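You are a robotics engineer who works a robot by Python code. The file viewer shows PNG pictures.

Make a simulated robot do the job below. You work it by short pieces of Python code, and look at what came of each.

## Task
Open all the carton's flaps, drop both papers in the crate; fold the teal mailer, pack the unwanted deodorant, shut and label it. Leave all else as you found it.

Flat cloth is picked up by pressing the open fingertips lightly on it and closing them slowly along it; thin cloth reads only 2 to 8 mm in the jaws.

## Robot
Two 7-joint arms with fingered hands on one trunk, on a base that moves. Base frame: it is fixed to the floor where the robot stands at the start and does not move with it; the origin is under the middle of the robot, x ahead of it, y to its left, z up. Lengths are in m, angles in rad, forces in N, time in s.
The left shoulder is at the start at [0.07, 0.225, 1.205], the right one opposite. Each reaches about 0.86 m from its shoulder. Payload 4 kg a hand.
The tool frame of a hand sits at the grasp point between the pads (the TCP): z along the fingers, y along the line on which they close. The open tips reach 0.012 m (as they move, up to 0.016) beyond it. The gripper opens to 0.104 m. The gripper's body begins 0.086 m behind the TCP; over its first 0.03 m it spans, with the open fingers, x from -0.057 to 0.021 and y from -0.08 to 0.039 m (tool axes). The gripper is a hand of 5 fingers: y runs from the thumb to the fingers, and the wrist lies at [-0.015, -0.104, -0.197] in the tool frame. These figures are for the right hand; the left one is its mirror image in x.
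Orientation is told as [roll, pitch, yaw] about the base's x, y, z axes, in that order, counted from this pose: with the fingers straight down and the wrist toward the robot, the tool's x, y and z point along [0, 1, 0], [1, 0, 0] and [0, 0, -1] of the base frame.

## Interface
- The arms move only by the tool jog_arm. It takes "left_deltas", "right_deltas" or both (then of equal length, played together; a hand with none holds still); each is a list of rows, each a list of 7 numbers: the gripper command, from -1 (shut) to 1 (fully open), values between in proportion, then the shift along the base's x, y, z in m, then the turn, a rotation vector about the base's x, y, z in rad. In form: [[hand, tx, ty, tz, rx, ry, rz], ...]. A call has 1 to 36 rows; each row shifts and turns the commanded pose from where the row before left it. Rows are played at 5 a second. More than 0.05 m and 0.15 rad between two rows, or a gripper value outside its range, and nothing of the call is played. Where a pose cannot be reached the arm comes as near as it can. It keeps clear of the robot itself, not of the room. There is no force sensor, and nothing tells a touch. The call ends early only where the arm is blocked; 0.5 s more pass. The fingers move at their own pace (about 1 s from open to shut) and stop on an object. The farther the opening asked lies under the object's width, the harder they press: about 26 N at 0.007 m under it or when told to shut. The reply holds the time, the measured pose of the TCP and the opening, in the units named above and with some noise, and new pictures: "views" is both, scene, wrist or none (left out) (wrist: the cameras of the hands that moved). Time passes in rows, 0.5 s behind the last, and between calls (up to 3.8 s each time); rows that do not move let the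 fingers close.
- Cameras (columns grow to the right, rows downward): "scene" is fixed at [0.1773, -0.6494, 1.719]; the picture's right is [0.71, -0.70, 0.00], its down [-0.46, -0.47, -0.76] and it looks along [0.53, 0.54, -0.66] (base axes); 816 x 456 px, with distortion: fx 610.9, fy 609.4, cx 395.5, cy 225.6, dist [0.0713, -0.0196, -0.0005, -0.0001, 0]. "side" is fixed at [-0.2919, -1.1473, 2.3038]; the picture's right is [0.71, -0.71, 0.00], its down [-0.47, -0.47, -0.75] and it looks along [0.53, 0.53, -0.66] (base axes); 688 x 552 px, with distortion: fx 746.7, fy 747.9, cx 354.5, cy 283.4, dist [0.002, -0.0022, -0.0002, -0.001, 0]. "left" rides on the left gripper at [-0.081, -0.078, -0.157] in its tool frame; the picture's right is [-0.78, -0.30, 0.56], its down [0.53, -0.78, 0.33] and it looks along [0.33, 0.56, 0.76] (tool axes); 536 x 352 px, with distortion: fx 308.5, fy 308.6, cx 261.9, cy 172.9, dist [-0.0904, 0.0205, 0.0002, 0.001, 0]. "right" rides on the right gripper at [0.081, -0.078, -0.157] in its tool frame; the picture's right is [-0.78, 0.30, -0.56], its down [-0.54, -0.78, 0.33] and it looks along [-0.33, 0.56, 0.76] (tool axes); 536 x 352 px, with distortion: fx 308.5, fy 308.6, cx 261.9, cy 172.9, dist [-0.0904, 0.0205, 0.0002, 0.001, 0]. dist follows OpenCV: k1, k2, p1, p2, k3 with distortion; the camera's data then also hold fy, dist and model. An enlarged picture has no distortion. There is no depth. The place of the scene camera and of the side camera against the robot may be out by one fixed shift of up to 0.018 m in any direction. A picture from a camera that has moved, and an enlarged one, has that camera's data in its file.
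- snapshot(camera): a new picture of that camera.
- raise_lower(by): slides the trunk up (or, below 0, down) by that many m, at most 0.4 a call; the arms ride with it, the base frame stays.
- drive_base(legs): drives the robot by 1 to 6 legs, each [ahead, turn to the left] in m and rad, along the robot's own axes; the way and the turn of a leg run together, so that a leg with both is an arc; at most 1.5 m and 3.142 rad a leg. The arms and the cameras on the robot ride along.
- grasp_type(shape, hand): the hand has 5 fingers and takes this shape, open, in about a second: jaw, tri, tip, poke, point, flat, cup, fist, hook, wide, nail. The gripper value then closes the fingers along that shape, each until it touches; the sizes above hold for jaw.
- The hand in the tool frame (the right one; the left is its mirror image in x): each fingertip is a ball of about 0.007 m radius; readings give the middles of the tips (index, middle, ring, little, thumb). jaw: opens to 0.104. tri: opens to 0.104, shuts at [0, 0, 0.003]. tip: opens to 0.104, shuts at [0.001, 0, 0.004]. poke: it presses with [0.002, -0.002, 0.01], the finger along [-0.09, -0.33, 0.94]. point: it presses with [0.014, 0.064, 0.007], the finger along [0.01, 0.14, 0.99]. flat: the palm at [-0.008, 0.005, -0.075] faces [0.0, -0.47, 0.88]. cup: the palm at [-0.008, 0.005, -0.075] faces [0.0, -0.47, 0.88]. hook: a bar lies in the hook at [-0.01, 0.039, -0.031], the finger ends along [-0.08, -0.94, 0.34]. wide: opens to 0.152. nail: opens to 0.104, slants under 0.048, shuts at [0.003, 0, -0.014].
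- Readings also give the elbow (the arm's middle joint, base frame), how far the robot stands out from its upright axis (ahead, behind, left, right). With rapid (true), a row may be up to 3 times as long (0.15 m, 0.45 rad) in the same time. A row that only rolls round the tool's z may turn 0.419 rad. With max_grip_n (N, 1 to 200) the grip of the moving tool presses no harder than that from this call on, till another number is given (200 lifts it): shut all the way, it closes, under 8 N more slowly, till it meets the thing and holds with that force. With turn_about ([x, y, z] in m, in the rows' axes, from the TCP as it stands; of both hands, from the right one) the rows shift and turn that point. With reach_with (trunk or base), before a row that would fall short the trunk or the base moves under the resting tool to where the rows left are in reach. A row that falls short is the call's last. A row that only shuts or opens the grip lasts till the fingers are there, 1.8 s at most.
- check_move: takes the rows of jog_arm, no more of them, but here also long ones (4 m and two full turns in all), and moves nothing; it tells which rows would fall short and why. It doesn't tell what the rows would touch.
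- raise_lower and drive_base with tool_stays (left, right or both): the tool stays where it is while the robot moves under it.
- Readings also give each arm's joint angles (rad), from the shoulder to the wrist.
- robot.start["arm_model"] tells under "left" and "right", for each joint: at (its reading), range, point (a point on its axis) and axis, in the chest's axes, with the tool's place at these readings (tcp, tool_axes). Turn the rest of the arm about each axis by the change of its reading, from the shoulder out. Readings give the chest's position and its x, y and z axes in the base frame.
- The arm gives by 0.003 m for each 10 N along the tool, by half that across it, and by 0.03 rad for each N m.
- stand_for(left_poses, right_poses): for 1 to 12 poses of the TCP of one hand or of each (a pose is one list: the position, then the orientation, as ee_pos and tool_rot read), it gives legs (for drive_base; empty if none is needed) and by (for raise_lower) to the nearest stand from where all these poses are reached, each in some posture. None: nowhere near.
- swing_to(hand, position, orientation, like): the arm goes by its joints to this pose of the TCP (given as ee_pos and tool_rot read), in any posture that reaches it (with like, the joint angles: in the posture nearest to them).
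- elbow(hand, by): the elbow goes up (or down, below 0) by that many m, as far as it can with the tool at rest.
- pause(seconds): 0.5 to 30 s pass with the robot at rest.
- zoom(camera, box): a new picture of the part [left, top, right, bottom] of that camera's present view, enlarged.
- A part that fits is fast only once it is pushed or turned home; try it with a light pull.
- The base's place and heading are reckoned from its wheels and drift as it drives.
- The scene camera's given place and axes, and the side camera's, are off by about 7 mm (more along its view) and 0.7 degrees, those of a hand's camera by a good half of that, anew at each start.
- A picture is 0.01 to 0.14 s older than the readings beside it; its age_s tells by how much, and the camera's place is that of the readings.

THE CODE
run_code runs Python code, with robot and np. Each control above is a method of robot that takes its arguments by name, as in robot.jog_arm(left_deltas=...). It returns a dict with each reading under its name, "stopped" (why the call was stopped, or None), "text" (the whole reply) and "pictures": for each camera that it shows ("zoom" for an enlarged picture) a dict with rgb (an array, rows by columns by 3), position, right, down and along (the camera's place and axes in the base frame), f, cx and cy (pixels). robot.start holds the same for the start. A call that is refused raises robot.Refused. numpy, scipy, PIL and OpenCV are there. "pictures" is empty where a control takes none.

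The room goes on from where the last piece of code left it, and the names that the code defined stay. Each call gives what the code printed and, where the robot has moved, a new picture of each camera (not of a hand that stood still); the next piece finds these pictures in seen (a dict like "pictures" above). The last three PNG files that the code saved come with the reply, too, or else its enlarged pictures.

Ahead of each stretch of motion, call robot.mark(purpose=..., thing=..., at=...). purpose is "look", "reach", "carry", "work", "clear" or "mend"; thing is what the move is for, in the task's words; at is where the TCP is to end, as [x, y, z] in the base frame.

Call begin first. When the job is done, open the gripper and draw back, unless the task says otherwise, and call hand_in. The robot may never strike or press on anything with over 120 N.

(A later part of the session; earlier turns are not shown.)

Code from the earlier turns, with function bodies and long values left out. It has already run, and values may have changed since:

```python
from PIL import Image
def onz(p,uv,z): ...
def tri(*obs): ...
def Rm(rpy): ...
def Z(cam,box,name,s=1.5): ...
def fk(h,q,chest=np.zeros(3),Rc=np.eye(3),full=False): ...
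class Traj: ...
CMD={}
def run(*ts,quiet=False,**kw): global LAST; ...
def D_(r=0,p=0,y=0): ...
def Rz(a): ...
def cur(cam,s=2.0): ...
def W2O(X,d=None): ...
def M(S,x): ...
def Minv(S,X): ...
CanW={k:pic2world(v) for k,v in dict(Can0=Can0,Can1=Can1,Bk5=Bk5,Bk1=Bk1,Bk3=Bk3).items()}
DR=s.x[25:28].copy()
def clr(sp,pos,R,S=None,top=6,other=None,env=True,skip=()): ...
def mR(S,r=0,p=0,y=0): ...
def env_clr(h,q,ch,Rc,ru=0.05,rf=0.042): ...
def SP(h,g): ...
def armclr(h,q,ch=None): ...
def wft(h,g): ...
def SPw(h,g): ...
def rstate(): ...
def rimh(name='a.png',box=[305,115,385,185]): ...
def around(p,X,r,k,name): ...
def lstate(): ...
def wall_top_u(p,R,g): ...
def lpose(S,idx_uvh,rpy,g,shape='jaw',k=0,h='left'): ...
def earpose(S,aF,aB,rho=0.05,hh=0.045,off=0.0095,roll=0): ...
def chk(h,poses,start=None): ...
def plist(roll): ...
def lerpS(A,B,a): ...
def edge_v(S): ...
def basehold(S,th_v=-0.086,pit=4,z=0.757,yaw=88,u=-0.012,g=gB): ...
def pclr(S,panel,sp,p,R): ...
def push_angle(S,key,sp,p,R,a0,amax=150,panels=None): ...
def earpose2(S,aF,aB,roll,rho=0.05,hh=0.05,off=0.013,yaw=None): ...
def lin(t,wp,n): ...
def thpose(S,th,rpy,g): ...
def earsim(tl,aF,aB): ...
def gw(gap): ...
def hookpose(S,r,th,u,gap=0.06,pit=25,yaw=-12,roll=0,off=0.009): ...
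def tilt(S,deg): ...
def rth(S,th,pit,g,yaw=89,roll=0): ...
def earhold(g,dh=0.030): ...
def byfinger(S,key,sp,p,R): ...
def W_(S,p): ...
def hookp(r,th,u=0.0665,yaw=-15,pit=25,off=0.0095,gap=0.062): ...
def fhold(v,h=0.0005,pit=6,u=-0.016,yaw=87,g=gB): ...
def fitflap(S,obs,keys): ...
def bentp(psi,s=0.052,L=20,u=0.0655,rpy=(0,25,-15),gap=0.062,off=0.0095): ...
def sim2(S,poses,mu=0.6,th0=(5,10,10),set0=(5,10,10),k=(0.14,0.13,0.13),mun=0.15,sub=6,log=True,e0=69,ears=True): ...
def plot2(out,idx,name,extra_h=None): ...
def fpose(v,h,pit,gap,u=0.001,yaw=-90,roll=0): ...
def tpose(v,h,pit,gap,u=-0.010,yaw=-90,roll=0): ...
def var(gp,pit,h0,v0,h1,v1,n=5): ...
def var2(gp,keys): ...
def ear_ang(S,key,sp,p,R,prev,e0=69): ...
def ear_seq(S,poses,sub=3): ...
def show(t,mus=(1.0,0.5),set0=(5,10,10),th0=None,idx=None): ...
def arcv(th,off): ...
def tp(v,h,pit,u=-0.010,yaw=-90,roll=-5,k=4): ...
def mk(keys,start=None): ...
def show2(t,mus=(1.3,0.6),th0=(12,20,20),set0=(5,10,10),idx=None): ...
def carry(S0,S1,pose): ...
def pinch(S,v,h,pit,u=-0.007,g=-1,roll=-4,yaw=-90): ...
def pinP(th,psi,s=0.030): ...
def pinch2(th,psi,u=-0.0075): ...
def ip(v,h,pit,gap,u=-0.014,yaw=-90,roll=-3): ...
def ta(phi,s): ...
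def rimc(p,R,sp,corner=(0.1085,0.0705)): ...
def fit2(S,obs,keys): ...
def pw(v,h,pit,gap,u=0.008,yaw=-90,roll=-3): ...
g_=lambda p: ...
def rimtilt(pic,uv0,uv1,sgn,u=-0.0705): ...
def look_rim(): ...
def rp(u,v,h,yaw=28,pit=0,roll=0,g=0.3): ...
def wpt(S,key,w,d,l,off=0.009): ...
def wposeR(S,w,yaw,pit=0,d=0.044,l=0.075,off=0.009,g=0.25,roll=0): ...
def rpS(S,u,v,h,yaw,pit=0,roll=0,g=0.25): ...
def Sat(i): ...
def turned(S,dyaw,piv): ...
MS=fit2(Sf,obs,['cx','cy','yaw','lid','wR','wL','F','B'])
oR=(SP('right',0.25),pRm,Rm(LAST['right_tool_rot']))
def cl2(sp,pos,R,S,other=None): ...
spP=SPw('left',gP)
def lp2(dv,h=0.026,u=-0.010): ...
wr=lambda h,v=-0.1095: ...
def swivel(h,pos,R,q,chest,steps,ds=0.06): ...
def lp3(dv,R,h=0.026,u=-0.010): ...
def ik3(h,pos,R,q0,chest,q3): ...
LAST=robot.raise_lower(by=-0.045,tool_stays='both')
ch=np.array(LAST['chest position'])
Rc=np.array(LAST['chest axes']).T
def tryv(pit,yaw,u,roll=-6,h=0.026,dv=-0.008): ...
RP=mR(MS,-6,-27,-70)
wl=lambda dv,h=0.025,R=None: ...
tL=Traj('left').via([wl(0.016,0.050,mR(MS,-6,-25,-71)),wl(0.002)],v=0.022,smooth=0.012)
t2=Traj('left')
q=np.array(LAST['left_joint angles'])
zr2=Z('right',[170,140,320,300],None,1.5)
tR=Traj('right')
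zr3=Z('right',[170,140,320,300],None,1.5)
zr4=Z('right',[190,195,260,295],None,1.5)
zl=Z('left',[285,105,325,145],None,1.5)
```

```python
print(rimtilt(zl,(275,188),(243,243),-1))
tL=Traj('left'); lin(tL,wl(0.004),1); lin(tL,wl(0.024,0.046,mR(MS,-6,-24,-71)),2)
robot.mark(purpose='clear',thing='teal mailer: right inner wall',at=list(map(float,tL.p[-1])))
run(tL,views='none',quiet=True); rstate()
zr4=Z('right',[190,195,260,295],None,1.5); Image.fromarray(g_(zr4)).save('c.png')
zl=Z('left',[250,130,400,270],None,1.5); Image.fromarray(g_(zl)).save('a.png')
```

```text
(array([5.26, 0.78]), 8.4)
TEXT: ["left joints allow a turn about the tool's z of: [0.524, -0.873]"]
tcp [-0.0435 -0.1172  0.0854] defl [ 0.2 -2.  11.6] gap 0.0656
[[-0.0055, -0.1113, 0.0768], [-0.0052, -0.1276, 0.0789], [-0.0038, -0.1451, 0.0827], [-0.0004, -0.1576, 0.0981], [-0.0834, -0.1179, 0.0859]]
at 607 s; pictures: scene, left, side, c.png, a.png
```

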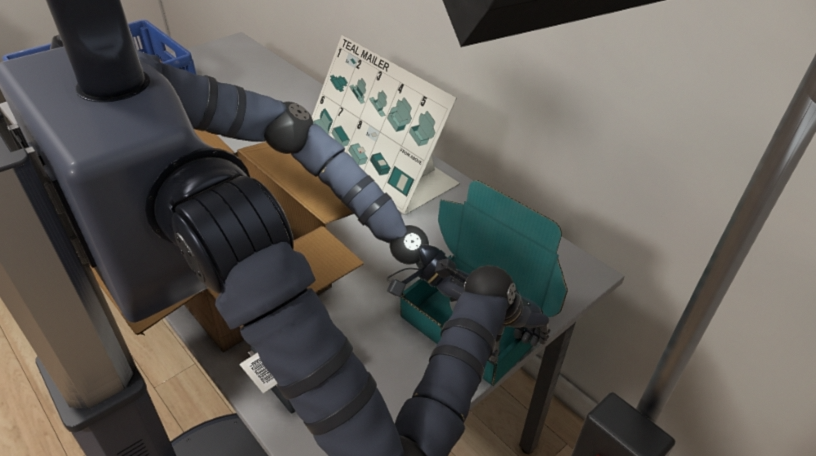

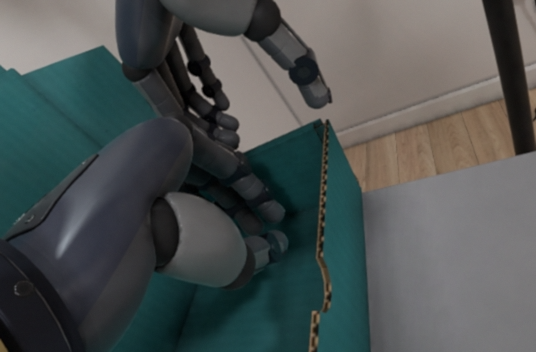

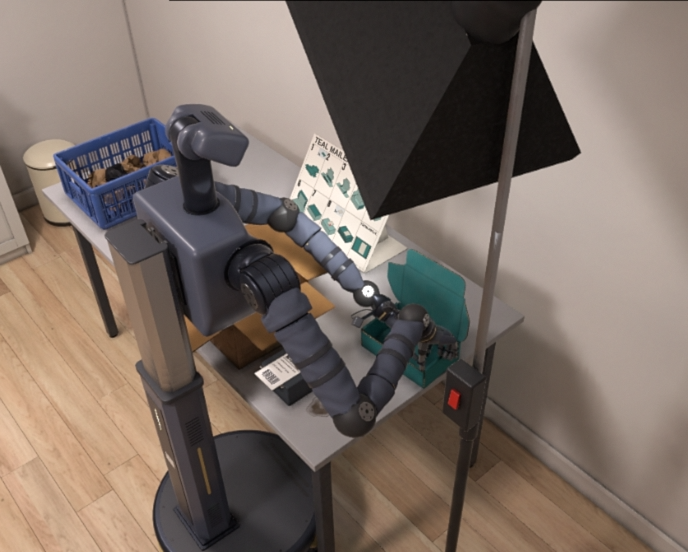

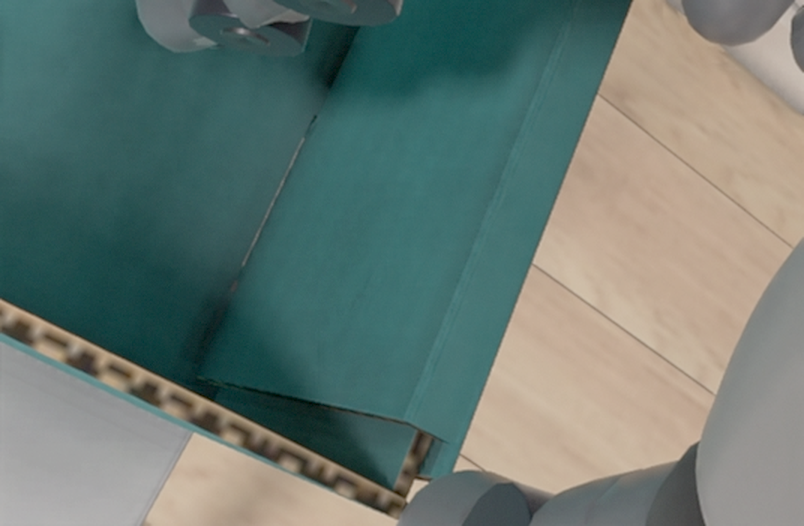

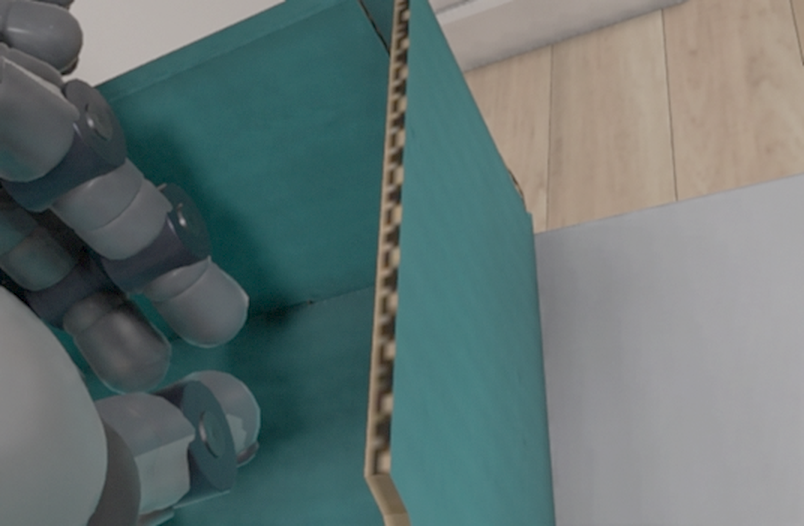

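```python
pL,RL,gL=CMD['left']
LK=(np.array([0.635,0.108,0.975]),D_(0,-3,-45),gw(0.06))
tL=Traj('left').via([(M(MS,[-0.032,-0.03,0.115]),mR(MS,-4,-18,-68),gw(0.012)),(np.array([0.745,-0.085,0.96]),D_(-2,-10,-58),gw(0.035)),LK],v=0.042,smooth=0.03)
for i,(p,R,g) in enumerate(zip(tL.p,tL.R,tL.g)): print(i,np.round(p,3),clr(SPw('left',g),p,R,MS,top=3,other=oR,skip=('table',)))
print(robot.check_move(left_deltas=tL.rows())['text'][:200])
```

```text
0 [ 0.798 -0.251  0.797] 19.8 F th1+ | 22.7 F th2+ | 23.6 other mid1+
1 [ 0.797 -0.242  0.816] 25.0 other palm+ | 25.8 F th2+ | 27.9 other mid1+
2 [ 0.795 -0.225  0.851] 29.3 other mid1+ | 30.0 other mid2+ | 31.4 other idx1+
3 [ 0.788 -0.201  0.879] 
4 [ 0.777 -0.171  0.901] 35.9 other palm+ | 39.9 other idx1+
5 [ 0.765 -0.14   0.922] 
6 [ 0.754 -0.109  0.943] 
7 [ 0.74  -0.077  0.958] 
8 [ 0.721 -0.043  0.963] 
9 [ 0.702 -0.009  0.966] 
10 [0.683 0.025 0.969] 34.6 cartR thN+ | 35.1 flapR thN- | 37.9 flapR th3-
11 [0.663 0.059 0.971] 32.7 cartR th3- | 33.0 cartR thN- | 34.4 flapR thN-
12 [0.644 0.093 0.974] 36.6 cartR midN+ | 37.7 flapFar midN- | 38.4 cartF midN-
13 [0.635 0.108 0.975] 38.1 cartR midN- | 38.7 cartR idxN+ | 39.8 flapR midN-
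left hand would fall short: row 11, 12, 13 (row 11: joint 4 at its end (1 is at the shoulder); short by 0.019 m and 0.017 rad; the last pose is in reach with the trunk moved by 0.1 m; with reach_with
at 607 s; pictures: scene, side
```

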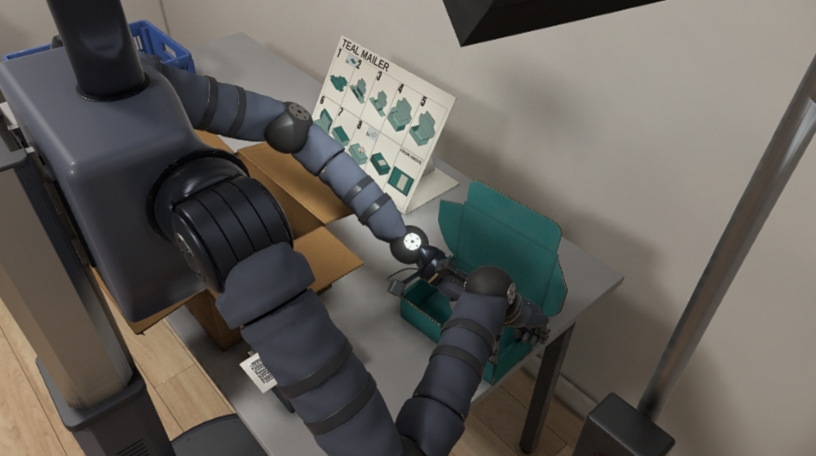

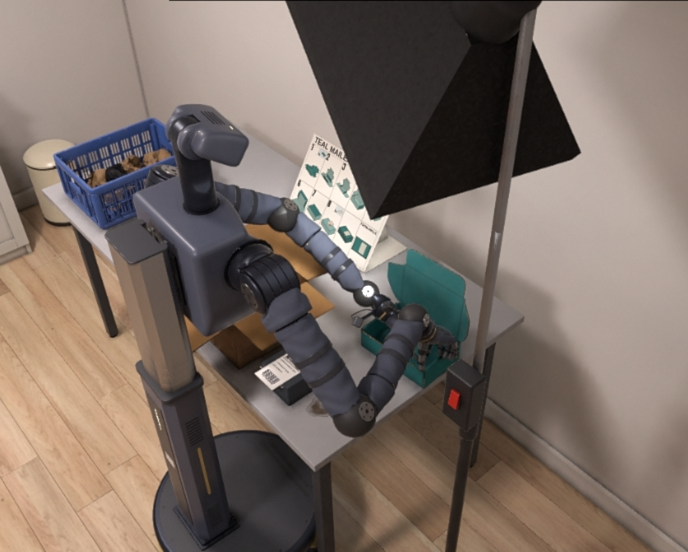

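```python
q=np.array(LAST['left_joint angles']); ch=np.array(LAST['chest position'])
SH=fk('left',q,ch,Rc,True)[2][1]; print(np.round(SH,3))
def wd(p,R,dz): return round(float(np.linalg.norm(np.array(p)+R@np.array([0.015,-0.104,-0.197])-SH-[0,0,dz])),3)
poses={'look':(LK[0],LK[1]),'liftL':([0.585,0.115,0.96],D_(-22,8,0)),'liftC':([0.585,0.11,0.96],D_(0,-15,-90)),'graspL':([0.583,0.105,0.775],D_(-22,8,0)),'place':([0.82,-0.16,0.775],D_(0,-10,-80)),'place2':([0.81,-0.16,0.775],D_(-15,0,-75))}
for dz in (0.05,0.075,0.1): print(dz,{k:wd(*v,dz) for k,v in poses.items()})
print(np.round(D_(-22,8,0),2))
pL,RL,gL=CMD['left']; pR,RR,gR=CMD['right']
print(clr(SPw('left',gL),pL+[0,0,0.08],RL,MS,top=3),'||',clr(SP('right',gR),pR+[0,0,0.08],RR,MS,top=3),'||',clr(SP('right',gR),pR+[0,0,0.05],RR,MS,top=3))
print(armclr('right',np.array(LAST['right_joint angles']),ch+[0,0,0.08]))
```

```text
[0.432 0.276 1.257]
0.05 {'look': 0.208, 'liftL': 0.189, 'liftC': 0.249, 'graspL': 0.36, 'place': 0.6, 'place2': 0.627}
0.075 {'look': 0.226, 'liftL': 0.21, 'liftC': 0.268, 'graspL': 0.383, 'place': 0.615, 'place2': 0.641}
0.1 {'look': 0.245, 'liftL': 0.232, 'liftC': 0.288, 'graspL': 0.407, 'place': 0.631, 'place2': 0.655}
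[[-0.05  0.99 -0.13]
 [ 0.93  0.   -0.37]
 [-0.37 -0.14 -0.92]]
 || 30.9 wR ring1+ | 31.6 wR ring2+ | 36.5 wR ring3+ || 28.6 wR ring1+ | 29.3 wR ring2+ | 33.8 wR lit1+
(124, 330)
at 607 s; pictures: none, as the robot has not moved
```

```python
robot.mark(purpose='clear',thing='teal mailer',at=list(map(float,pL+[0,0,0.09])))
z0=LAST['chest position'][2]
LAST=robot.raise_lower(by=0.09); print(LAST['stopped'])
for h in ('left','right'):
    print(h,np.round(np.array(LAST[h+'_ee_pos'])-CMD[h][0],4)); 
ch=np.array(LAST['chest position']); Rc=np.array(LAST['chest axes']).T; print(ch)
zl=Z('left',[200,180,420,340],None,1.5); Image.fromarray(g_(zl)).save('a.png')
pr=cur('right',2); Image.fromarray(g_(pr)).save('b.png')
```

```text
None
left [-0.0004 -0.0013  0.0891]
right [-0.0006 -0.0015  0.0914]
[0.3478 0.0549 1.3465]
at 609 s; pictures: scene, right, left, side, a.png, b.png
```

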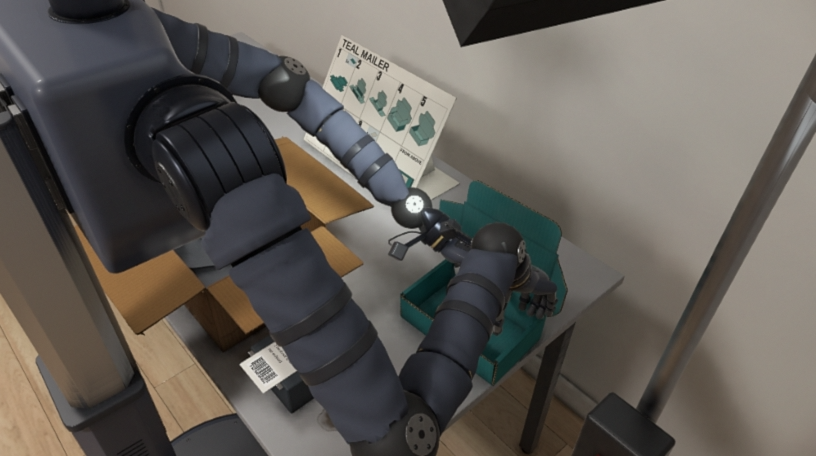

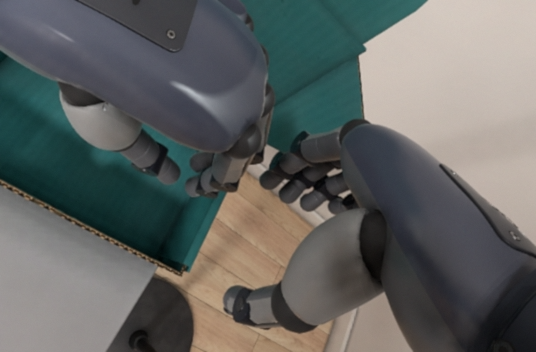

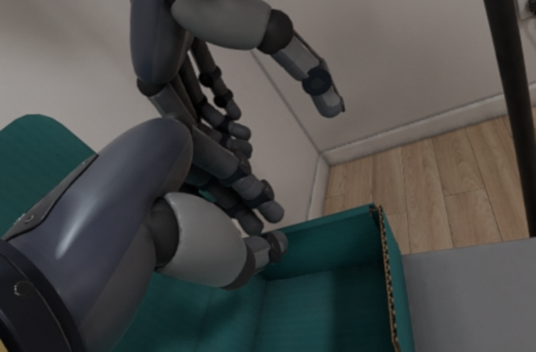

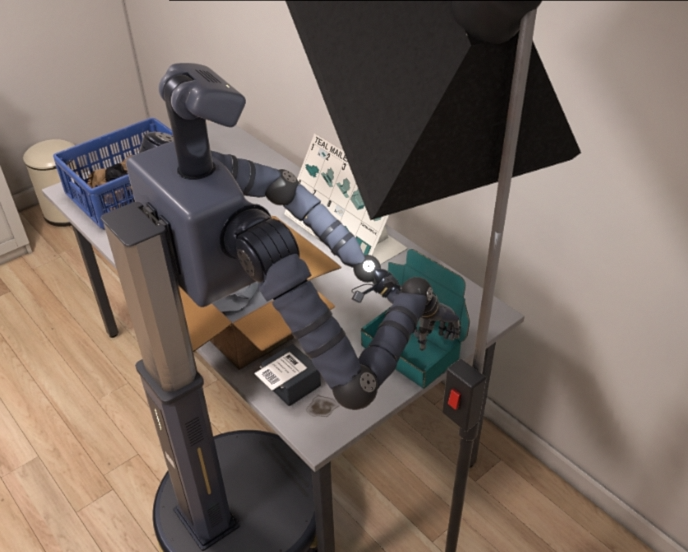

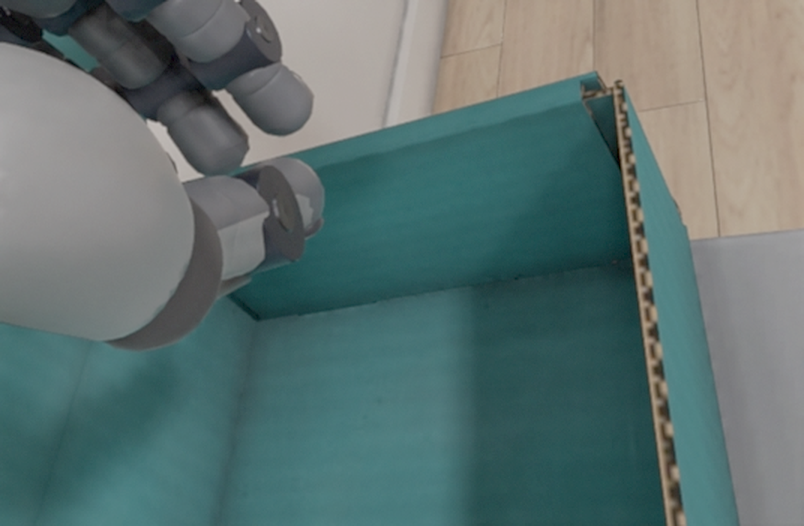

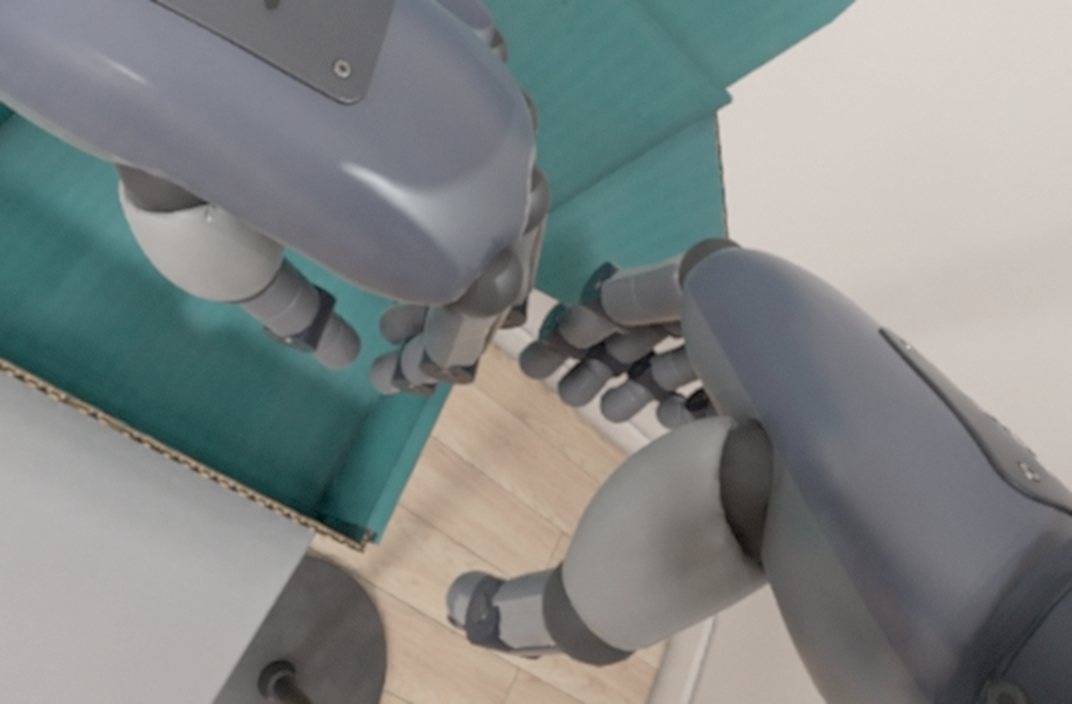

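```python
for h in ('left','right'): CMD[h][0]=CMD[h][0]+np.array([0,0,0.09])
oR=(SP('right',0.25),CMD['right'][0],CMD['right'][1])
LK=(np.array([0.635,0.108,0.97]),D_(0,-3,-45),gw(0.06))
tL=Traj('left').via([(np.array([0.775,-0.16,0.925]),mR(MS,-4,-18,-66),gw(0.02)),(np.array([0.725,-0.06,0.965]),D_(-2,-10,-56),gw(0.04)),LK],v=0.042,smooth=0.03)
print([clr(SPw('left',g),p,R,MS,top=1,other=oR,skip=('table',)) for p,R,g in zip(tL.p,tL.R,tL.g)])
x=robot.check_move(left_deltas=tL.rows())['text']; print(x[:200])
if x.startswith('every'):
    robot.mark(purpose='reach',thing='unwanted deodorant',at=[0.583,0.105,0.775])
    run(tL,views='none'); C2=cur('left',2.5); Image.fromarray(g_(C2)).save('a.png')
    C3=Z('left',[330,160,536,352],None,2); Image.fromarray(g_(C3)).save('b.png')
```

```text
['19.7 other palm+', '35.7 other palm+', '', '', '', '', '', '', '35.0 flapR thN-', '29.3 cartR thN-', '32.5 cartR midN+', '33.2 cartR midN-']
every row is in reach
left fingertips at the last pose, as now bent (base frame): [[0.636, 0.097, 0.967], [0.649, 0.109, 0.968], [0.66, 0.12, 0.972], [0.671, 0.13, 0.984], [0.627, 0.115, 0.967]]
TEXT: ["left joints allow a turn about the tool's z of: [1.047, 0.0]"]
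t 612.1 stopped None chest [0.3466, 0.0577, 1.3442] base [0.3462, 0.0576, -0.084]
  left wide pos [0.6358, 0.1073, 0.9699] rpy [  0.1  -3.4 -45.4] gap 0.0587 err mm [ 0.8 -0.7 -0.1] deg [-0.2 -0.3 -0.4]
    q [1.239, 0.761, -2.206, 2.512, -0.023, -1.171, 1.484] elbow [0.6875, 0.4723, 1.2502]
at 612 s; pictures: scene, left, side, a.png, b.png
```

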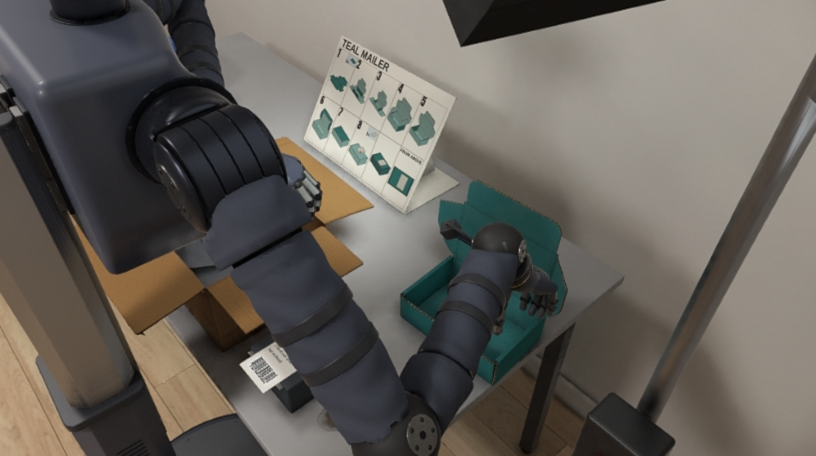

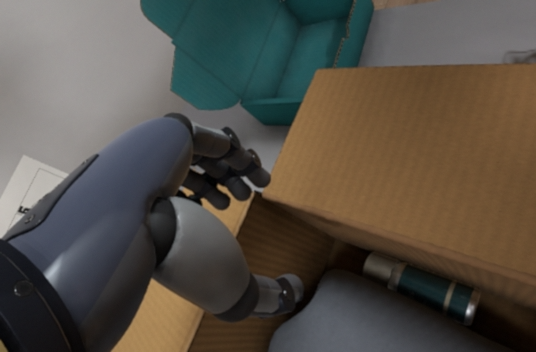

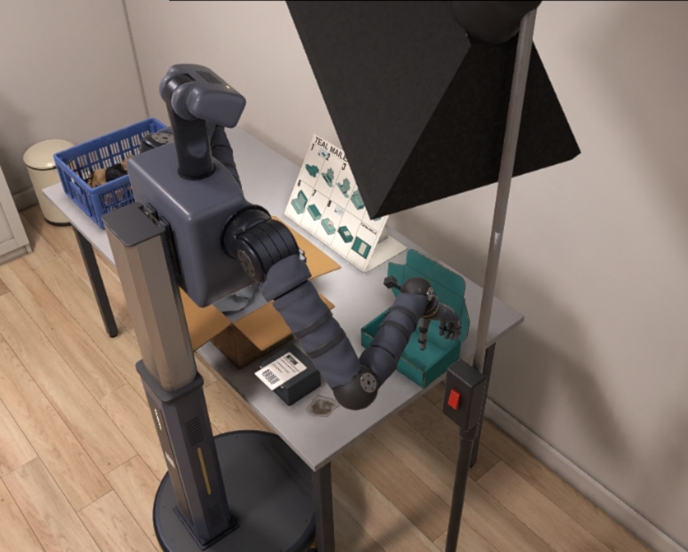

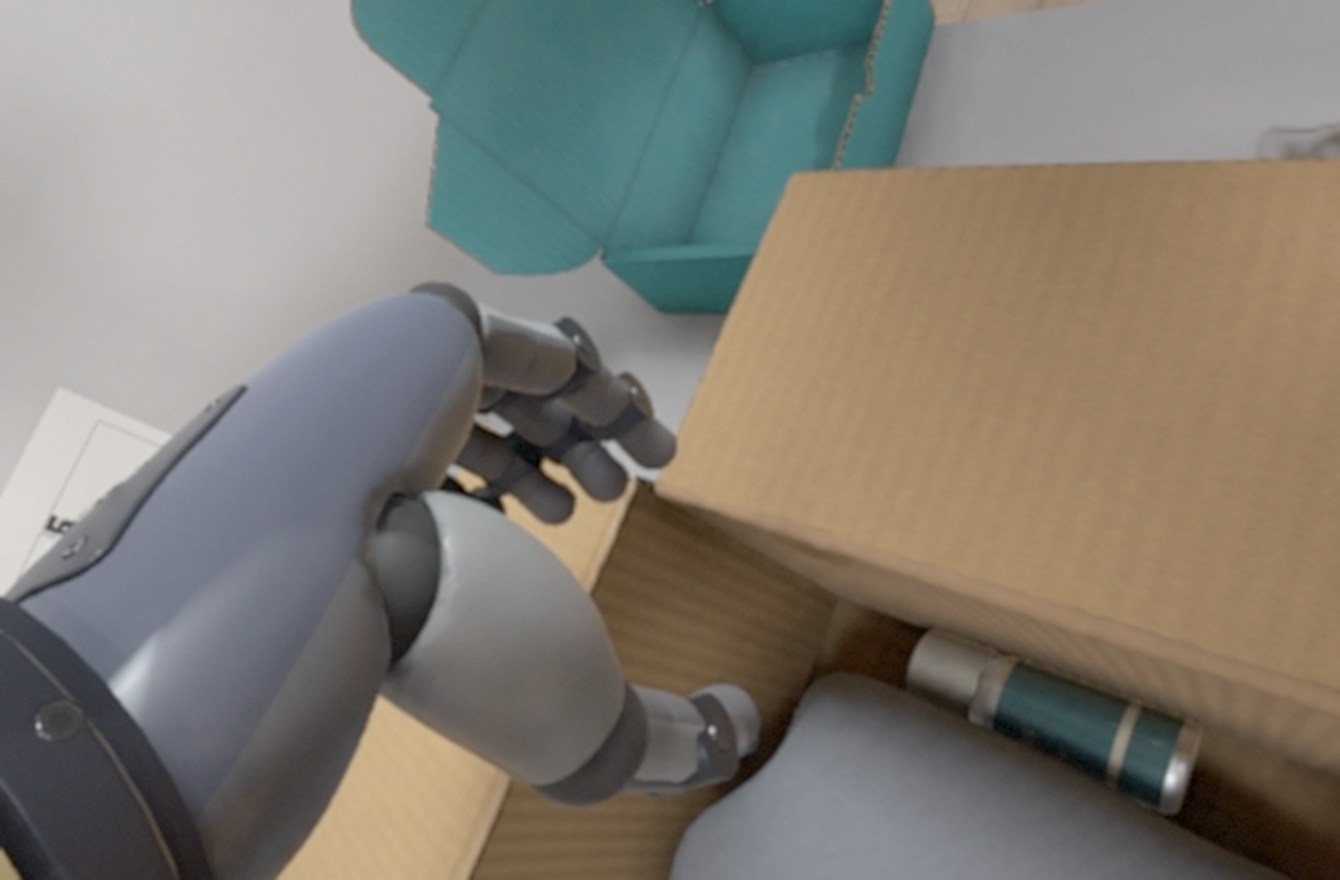

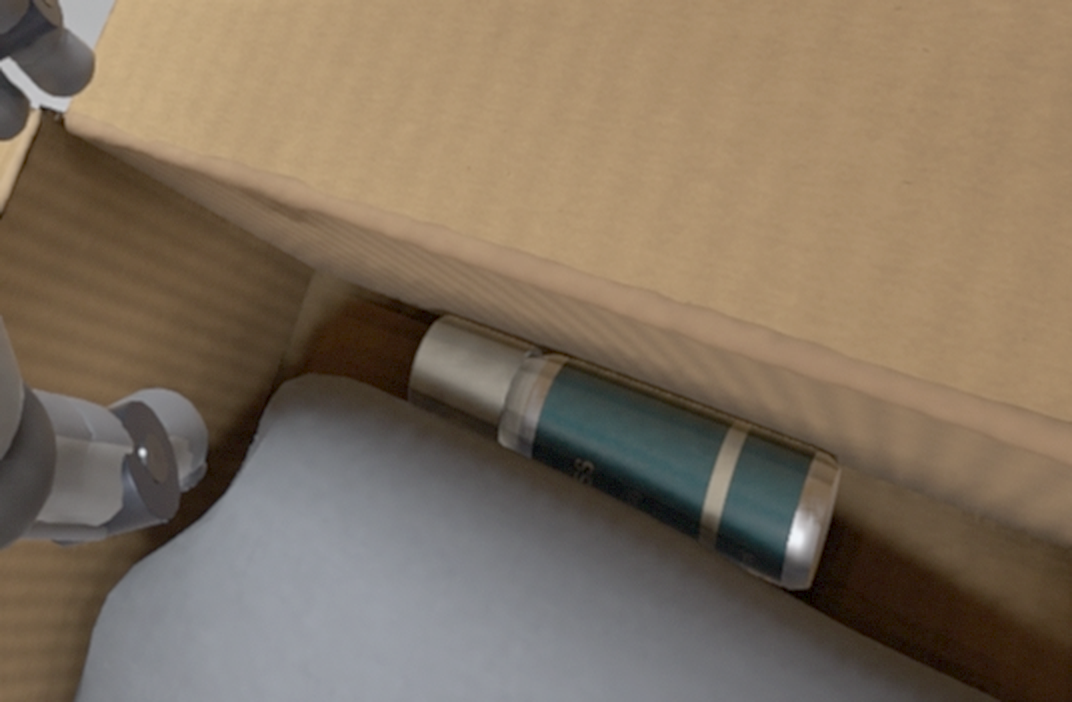

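```python
def toO(p):
    q=dict(p); q['position']=W2O(np.array(p['position'])); 
    for k in ('right','down','along'): q[k]=Rz(DR[2])@np.array(p[k])
    return q
c1=toO(CanW['Can1']); c0=toO(CanW['Can0']); b5=toO(CanW['Bk5'])
print(np.round(C3['position'],3))
for nm,uv in (('foot r',(840,462)),('foot l',(806,590)),('cap r',(445,316)),('cap l',(408,400)),('cap mid',(417,352)),('sh r',(556,355)),('sh l',(500,440))): print(nm,np.round(onz(C3,uv,0.772),4))
print('rim',[np.round(onz(C3,uv,0.925),4).tolist() for uv in ((66,128),(400,240),(700,335),(1060,455))])
print('floor',[np.round(onz(C3,uv,0.754),4).tolist() for uv in ((315,270),(430,312),(850,470),(1060,545),(280,375))])
print('corner',tri((C3,(315,270)),(c1,(770,408))),tri((C3,(62,122)),(c1,(655,236))))
# sweatshirt edge at assumed heights
for z in (0.78,0.80,0.82):
    print(z,[np.round(onz(C3,uv,z)[:2],3).tolist() for uv in ((270,400),(315,374),(410,402),(530,458),(780,588),(995,700))],[np.round(onz(c1,uv,z)[:2],3).tolist() for uv in ((850,437),(1000,445),(1190,467),(1330,492))])
```

```text
[0.518 0.112 1.123]
foot r [0.5312 0.0864 0.772 ]
foot l [0.5325 0.1198 0.772 ]
cap r [0.6372 0.0824 0.772 ]
cap l [0.6408 0.1119 0.772 ]
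cap mid [0.6425 0.0964 0.772 ]
sh r [0.6023 0.0832 0.772 ]
sh l [0.611 0.113 0.772]
rim [[0.6877, 0.08, 0.925], [0.5976, 0.084, 0.925], [0.546, 0.0854, 0.925], [0.5032, 0.0873, 0.925]]
floor [[0.6937, 0.0797, 0.754], [0.6485, 0.0812, 0.754], [0.5295, 0.0863, 0.754], [0.4879, 0.0872, 0.754], [0.694, 0.1204, 0.754]]
corner (array([0.6913, 0.08  , 0.7599]), [0.0004, 0.0004]) (array([0.6899, 0.0787, 0.9252]), [0.0003, 0.0003])
0.78 [[0.682, 0.129], [0.67, 0.115], [0.637, 0.112], [0.6, 0.115], [0.537, 0.122], [0.496, 0.126]] [[0.649, 0.103], [0.592, 0.106], [0.531, 0.115], [0.493, 0.123]]
0.8 [[0.673, 0.128], [0.661, 0.115], [0.63, 0.112], [0.595, 0.114], [0.536, 0.121], [0.497, 0.125]] [[0.645, 0.11], [0.59, 0.113], [0.532, 0.122], [0.496, 0.13]]
0.82 [[0.663, 0.127], [0.652, 0.115], [0.623, 0.112], [0.59, 0.114], [0.535, 0.12], [0.498, 0.125]] [[0.641, 0.118], [0.588, 0.121], [0.533, 0.128], [0.499, 0.136]]
at 612 s; pictures: none, as the robot has not moved
```

```python
foot=np.array([0.532,0.1032,0.774]); cap=np.array([0.641,0.0972,0.774]); cen=(foot+cap)/2
print(np.round(wft('left',gw(0.11)),3).tolist(),np.round(wft('left',gw(0.135)),3).tolist())
def cpose(roll,pit,yaw,gap,dx=0,dy=0.002,z=0.7745):
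    R=D_(roll,pit,yaw); f=wft('left',gw(0.11)); mid=(0.65*f[0]+0.35*f[1]+f[4])/2
    return np.array([cen[0]+dx,cen[1]+dy,z])-R@mid,R,gw(gap)
for roll,pit,yaw in ((-8,3,-5),(-12,3,-5),(-16,3,-5),(-12,5,-7),(-20,3,-5)):
    for gap in (0.11,0.135):
        w=cpose(roll,pit,yaw,gap,dx=0.002); f=wft('left',w[2])
        print(roll,pit,yaw,gap,np.round(w[0]+f@w[1].T,3)[[0,1,2,4]].tolist(),clr(SPw('left',w[2]),w[0],w[1],None,top=5,skip=('table',)))
```

```text
[[-0.006, 0.062, 0.002], [0.011, 0.062, 0.003], [0.028, 0.063, -0.001], [0.043, 0.06, -0.02], [-0.0, -0.063, 0.001]] [[-0.006, 0.074, -0.006], [0.011, 0.074, -0.004], [0.027, 0.075, -0.008], [0.045, 0.071, -0.029], [-0.001, -0.076, -0.006]]
-8 3 -5 0.11 [[0.65, 0.091, 0.772], [0.651, 0.108, 0.768], [0.654, 0.125, 0.77], [0.526, 0.108, 0.778]] 4.3 cartR idx2- | 4.7 cartR palm- | 4.9 cartR idx3- | 5.5 cartR idx1- | 7.5 cartR idxN-
-8 3 -5 0.135 [[0.663, 0.091, 0.779], [0.664, 0.107, 0.775], [0.666, 0.124, 0.777], [0.514, 0.109, 0.787]] 4.7 cartR palm- | 4.9 cartR idx2- | 5.5 cartR idx3- | 6.0 cartR idx1- | 8.0 cartR idxN-
-12 3 -5 0.11 [[0.65, 0.091, 0.772], [0.651, 0.107, 0.768], [0.654, 0.125, 0.768], [0.526, 0.108, 0.778]] 4.9 cartR idx3- | 5.4 cartR idx2- | 7.4 cartR idxN- | 8.3 cartR idx1- | 10.3 cartR palm-
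-12 3 -5 0.135 [[0.663, 0.092, 0.779], [0.664, 0.108, 0.774], [0.666, 0.125, 0.775], [0.514, 0.11, 0.787]] 6.1 cartR idx3- | 6.5 cartR idx2- | 8.4 cartR idxN- | 9.3 cartR idx1- | 10.3 cartR palm-
-16 3 -5 0.11 [[0.65, 0.091, 0.773], [0.651, 0.107, 0.767], [0.654, 0.124, 0.766], [0.526, 0.108, 0.778]] 5.0 cartR idx3- | 6.5 cartR idx2- | 7.4 cartR idxN- | 11.1 cartR idx1- | 14.4 cartR cam-
-16 3 -5 0.135 [[0.663, 0.092, 0.779], [0.664, 0.108, 0.773], [0.666, 0.125, 0.773], [0.514, 0.11, 0.787]] 6.7 cartR idx3- | 8.1 cartR idx2- | 8.9 cartR idxN- | 12.5 cartR idx1- | 14.4 cartR cam-
-12 5 -7 0.11 [[0.65, 0.089, 0.77], [0.651, 0.105, 0.765], [0.654, 0.122, 0.766], [0.527, 0.11, 0.781]] 2.8 cartR idx3- | 3.3 cartR idx2- | 4.9 cartR idxN- | 6.5 cartR idx1- | 8.8 cartR palm-
-12 5 -7 0.135 [[0.663, 0.089, 0.776], [0.664, 0.105, 0.771], [0.667, 0.122, 0.772], [0.515, 0.112, 0.789]] 3.4 cartR idx3- | 4.0 cartR idx2- | 5.5 cartR idxN- | 7.0 cartR idx1- | 8.8 cartR palm-
-20 3 -5 0.11 [[0.65, 0.091, 0.773], [0.651, 0.107, 0.766], [0.654, 0.124, 0.764], [0.526, 0.108, 0.778]] 5.1 cartR idx3- | 7.4 cartR idxN- | 7.6 cartR idx2- | 13.8 cartR idx1- | 16.2 cartR th3-
-20 3 -5 0.135 [[0.663, 0.093, 0.78], [0.664, 0.108, 0.772], [0.666, 0.125, 0.771], [0.514, 0.111, 0.786]] 7.3 cartR idx3- | 9.3 cartR idxN- | 9.8 cartR idx2- | 15.7 cartR idx1- | 18.6 cartR cam-
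at 612 s; pictures: none, as the robot has not moved
```

```python
GP=cpose(-13,2,-4.5,0.135,dx=0.001,dy=0.0025,z=0.7775)
G=GP[0]
tL=Traj('left').via([(np.array([0.603,0.108,0.94]),D_(-2,5,-26),gw(0.11)),(G+[0.004,0.012,0.11],D_(-8,4,-10),gw(0.135)),(G+[0,0.003,0.055],GP[1],GP[2])],v=0.03,smooth=0.02,ease=(True,False))
lin(tL,(G+[0,0.001,0.022],GP[1],GP[2]),2); lin(tL,GP,2)
for p,R,g in zip(tL.p,tL.R,tL.g): print(np.round(p,3),round(g,2),wd(p,R,0.088),clr(SPw('left',g),p,R,None,top=3,skip=('table',)))
print(robot.check_move(left_deltas=tL.rows())['text'][:300])
```

```text
[0.635 0.108 0.97 ] -0.21 0.239 33.2 cartR midN- | 33.7 cartR idxN+ | 34.8 flapR midN-
[0.629 0.108 0.965] -0.09 0.24 27.0 cartR midN- | 27.9 cartR idxN+ | 28.6 flapR midN-
[0.618 0.108 0.955] 0.13 0.243 15.5 cartR midN- | 17.0 flapR midN- | 17.4 cartR idxN+
[0.608 0.108 0.944] 0.35 0.248 4.8 cartR idx3+ | 5.9 cartR midN- | 5.9 flapR midN-
[0.601 0.11  0.929] 0.52 0.258 -8.0 flapR idx3- | -6.3 cartR idx3- | -1.2 flapR idxN+
[0.596 0.112 0.909] 0.65 0.272 0.0 flapR idx2+ | 1.8 flapR idx3+ | 1.9 cartR idx2-
[0.593 0.114 0.888] 0.78 0.289 10.1 cartR idx2- | 10.1 flapR idx2+ | 10.4 cartR idx3-
[0.59  0.111 0.862] 0.78 0.313 11.0 cartR idx3- | 11.2 cartR idx2- | 13.1 cartR idxN-
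[0.588 0.106 0.834] 0.78 0.341 10.3 cartR idx3- | 11.0 cartR idx2- | 12.7 cartR idxN-
[0.588 0.105 0.818] 0.78 0.357 9.3 cartR idx3- | 10.0 cartR idx2- | 11.7 cartR idxN-
[0.588 0.104 0.801] 0.78 0.373 8.3 cartR idx3- | 9.0 cartR idx2- | 10.7 cartR idxN-
[0.588 0.104 0.79 ] 0.78 0.383 7.8 cartR idx3- | 8.5 cartR idx2- | 10.2 cartR idxN-
[0.588 0.103 0.779] 0.78 0.394 7.3 cartR idx3- | 8.0 cartR idx2- | 9.7 cartR idxN-
every row is in reach
left fingertips at the last pose, as now bent (base frame): [[0.623, 0.094, 0.777], [0.625, 0.11, 0.773], [0.626, 0.127, 0.773], [0.631, 0.144, 0.781], [0.549, 0.106, 0.779]]
at 612 s; pictures: scene, side
```

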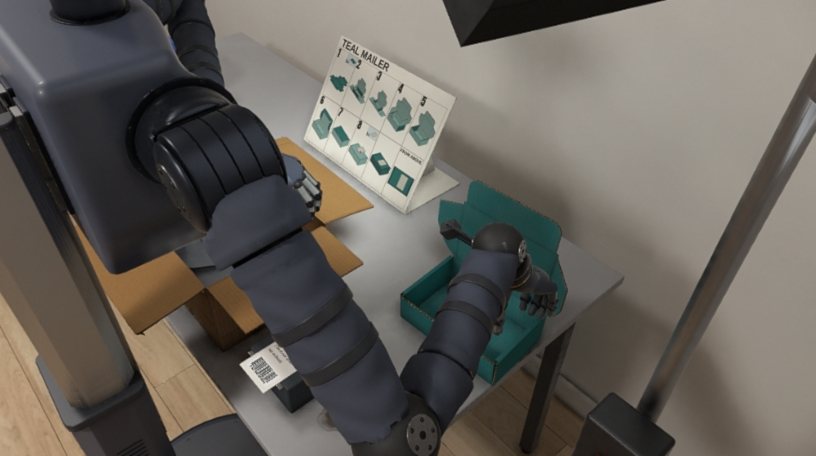

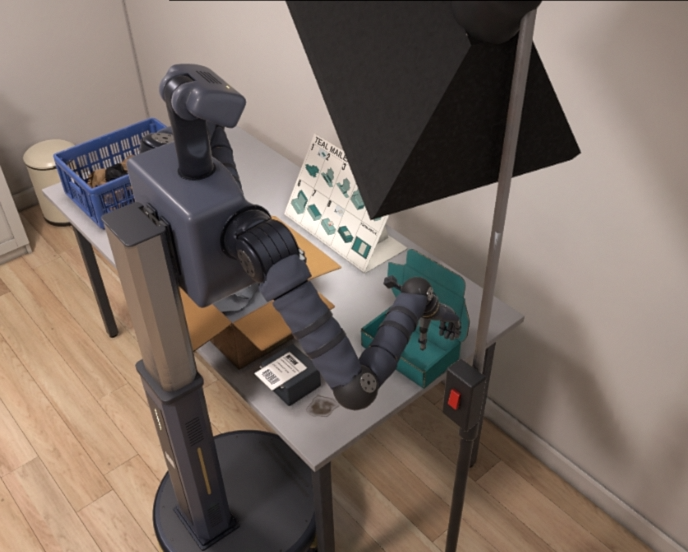

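```python
tL=Traj('left').via([(np.array([0.609,0.122,0.942]),D_(-1,6,-28),gw(0.06)),(G+[0.004,0.017,0.118],D_(-7,4,-10),gw(0.095)),(G+[0,0.003,0.058],GP[1],GP[2])],v=0.03,smooth=0.02)
cl=[clr(SPw('left',g),p,R,None,top=1,skip=('table',)) for p,R,g in zip(tL.p,tL.R,tL.g)]; print(cl)
x=robot.check_move(left_deltas=tL.rows())['text']; print(x[:200])
if x.startswith('every') and min(float(c.split()[0]) for c in cl if c)>7:
    robot.mark(purpose='reach',thing='unwanted deodorant',at=list(map(float,G)))
    run(tL,views='none'); C4=cur('left',2.5); Image.fromarray(g_(C4)).save('a.png'); print(np.round(LAST['left_fingertips'],3).tolist())
```

```text
['33.2 cartR midN-', '27.0 cartR idxN-', '16.1 cartR idxN-', '11.4 flapR idxN-', '11.0 flapR idx3+', '9.8 flapR idx2+', '14.3 flapR idx2+', '14.3 cartR idx2-', '11.1 cartR idx3-', '10.3 cartR idx3-']
every row is in reach
left fingertips at the last pose, as now bent (base frame): [[0.624, 0.096, 0.835], [0.625, 0.113, 0.831], [0.626, 0.129, 0.831], [0.631, 0.147, 0.839], [0.549, 0.109, 0.837]]
TEXT: ["left joints allow a turn about the tool's z of: [5.76, -1.396]"]
t 614.9 stopped None chest [0.3462, 0.0575, 1.3472] base [0.3462, 0.0576, -0.084]
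  left wide pos [0.587, 0.1059, 0.8379] rpy [-12.6   1.7  -4.5] gap 0.1356 err mm [-1.1 -0.3  0.7] deg [ 0.4 -0.3 -0. ]
    q [0.702, 0.616, -2.126, 2.157, -0.321, -1.426, 2.171] elbow [0.6223, 0.4379, 1.1263]
[[-0.007, 0.074, -0.007], [0.011, 0.074, -0.006], [0.028, 0.076, -0.01], [0.043, 0.07, -0.03], [0.0, -0.075, -0.009]]
at 615 s; pictures: scene, left, side, a.png
```

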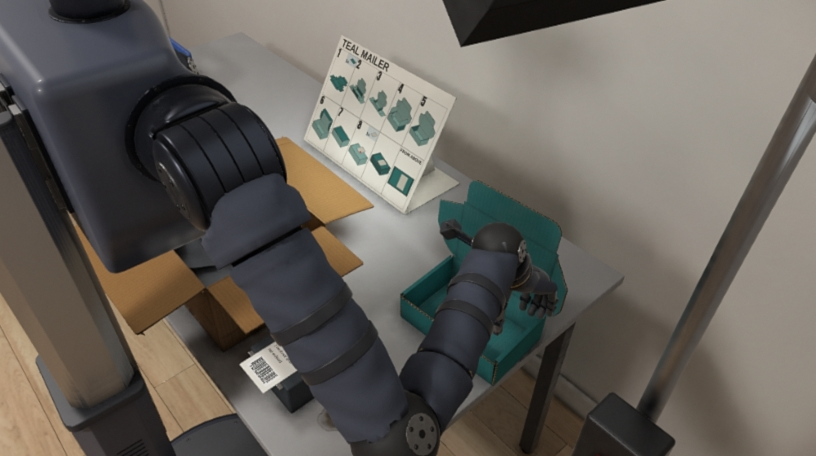

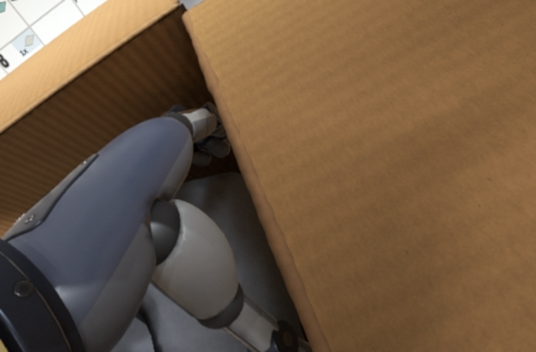

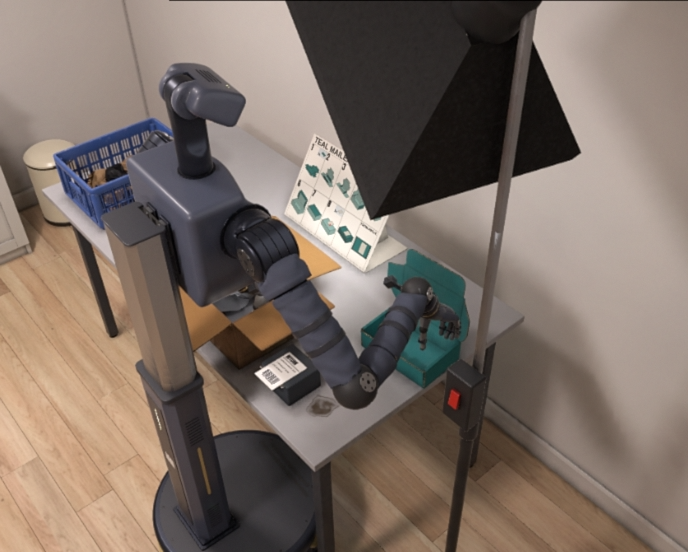

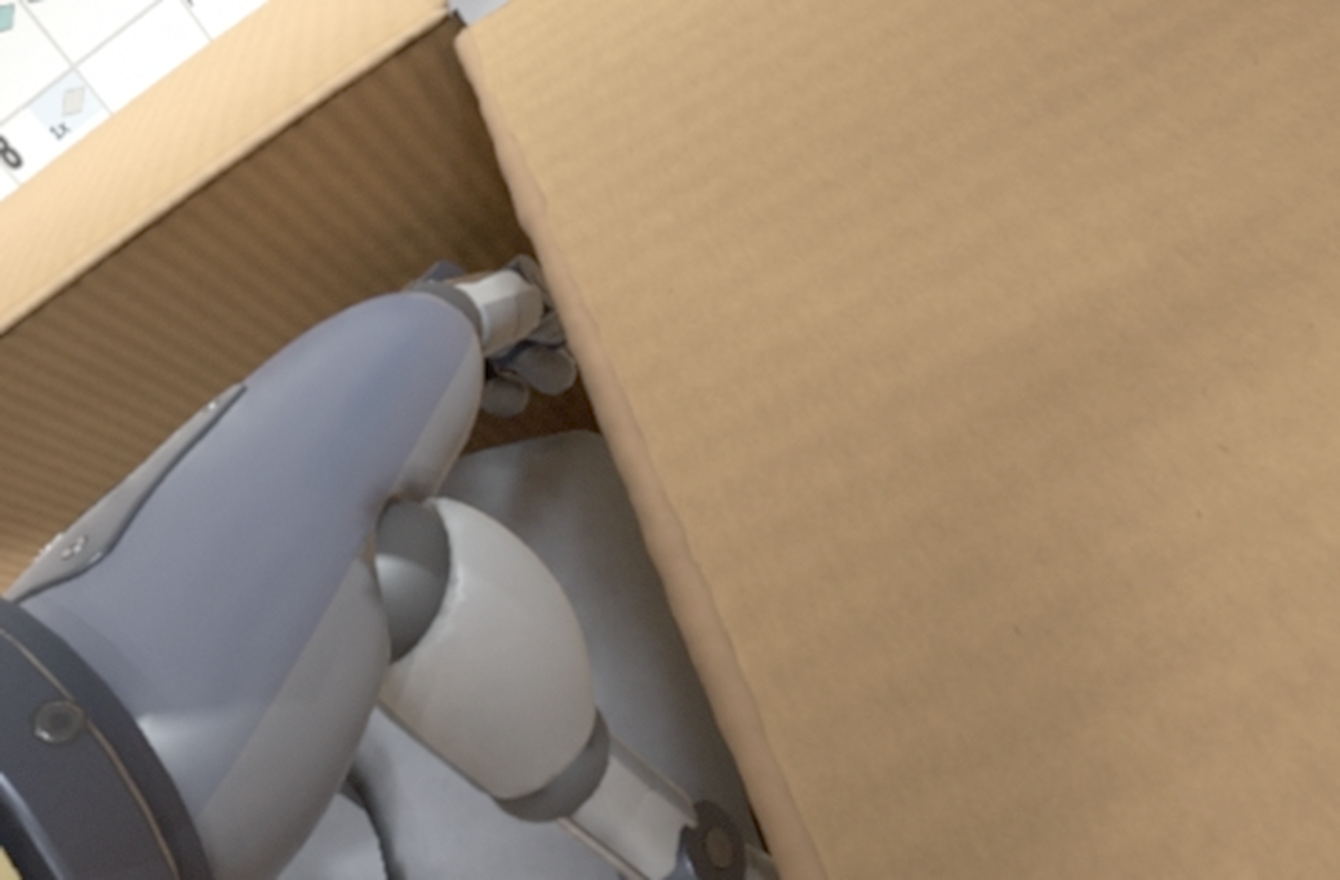

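```python
print(tri((C4,(590,432)),(C3,(285,383))))
tL=Traj('left'); lin(tL,(G+[0.002,0.001,0.024],GP[1],GP[2]),2); lin(tL,(G+[0.002,0,0],GP[1],GP[2]),3)
run(tL,views='none'); C5=cur('left',2.5); Image.fromarray(g_(C5)).save('a.png')
p=np.array(LAST['left_ee_pos']); R=Rm(LAST['left_tool_rot']); print(np.round(p+np.array(LAST['left_fingertips'])@R.T,3).tolist())
```

```text
(array([0.6766, 0.1214, 0.785 ]), [0.0001, 0.0001])
TEXT: ["left joints allow a turn about the tool's z of: [1.92, -1.92]"]
t 616.4 stopped None chest [0.3458, 0.0573, 1.3472] base [0.3462, 0.0576, -0.084]
  left wide pos [0.5907, 0.104, 0.7827] rpy [-12.4   1.1  -4.6] gap 0.1356 err mm [0.6 0.8 3.5] deg [ 0.5 -1.  -0.1]
    q [0.635, 0.562, -2.124, 1.948, -0.374, -1.314, 2.238] elbow [0.6086, 0.4245, 1.1088]
[[0.664, 0.093, 0.79], [0.665, 0.11, 0.785], [0.668, 0.126, 0.785], [0.665, 0.148, 0.802], [0.516, 0.112, 0.792]]
at 616 s; pictures: scene, left, side, a.png
```

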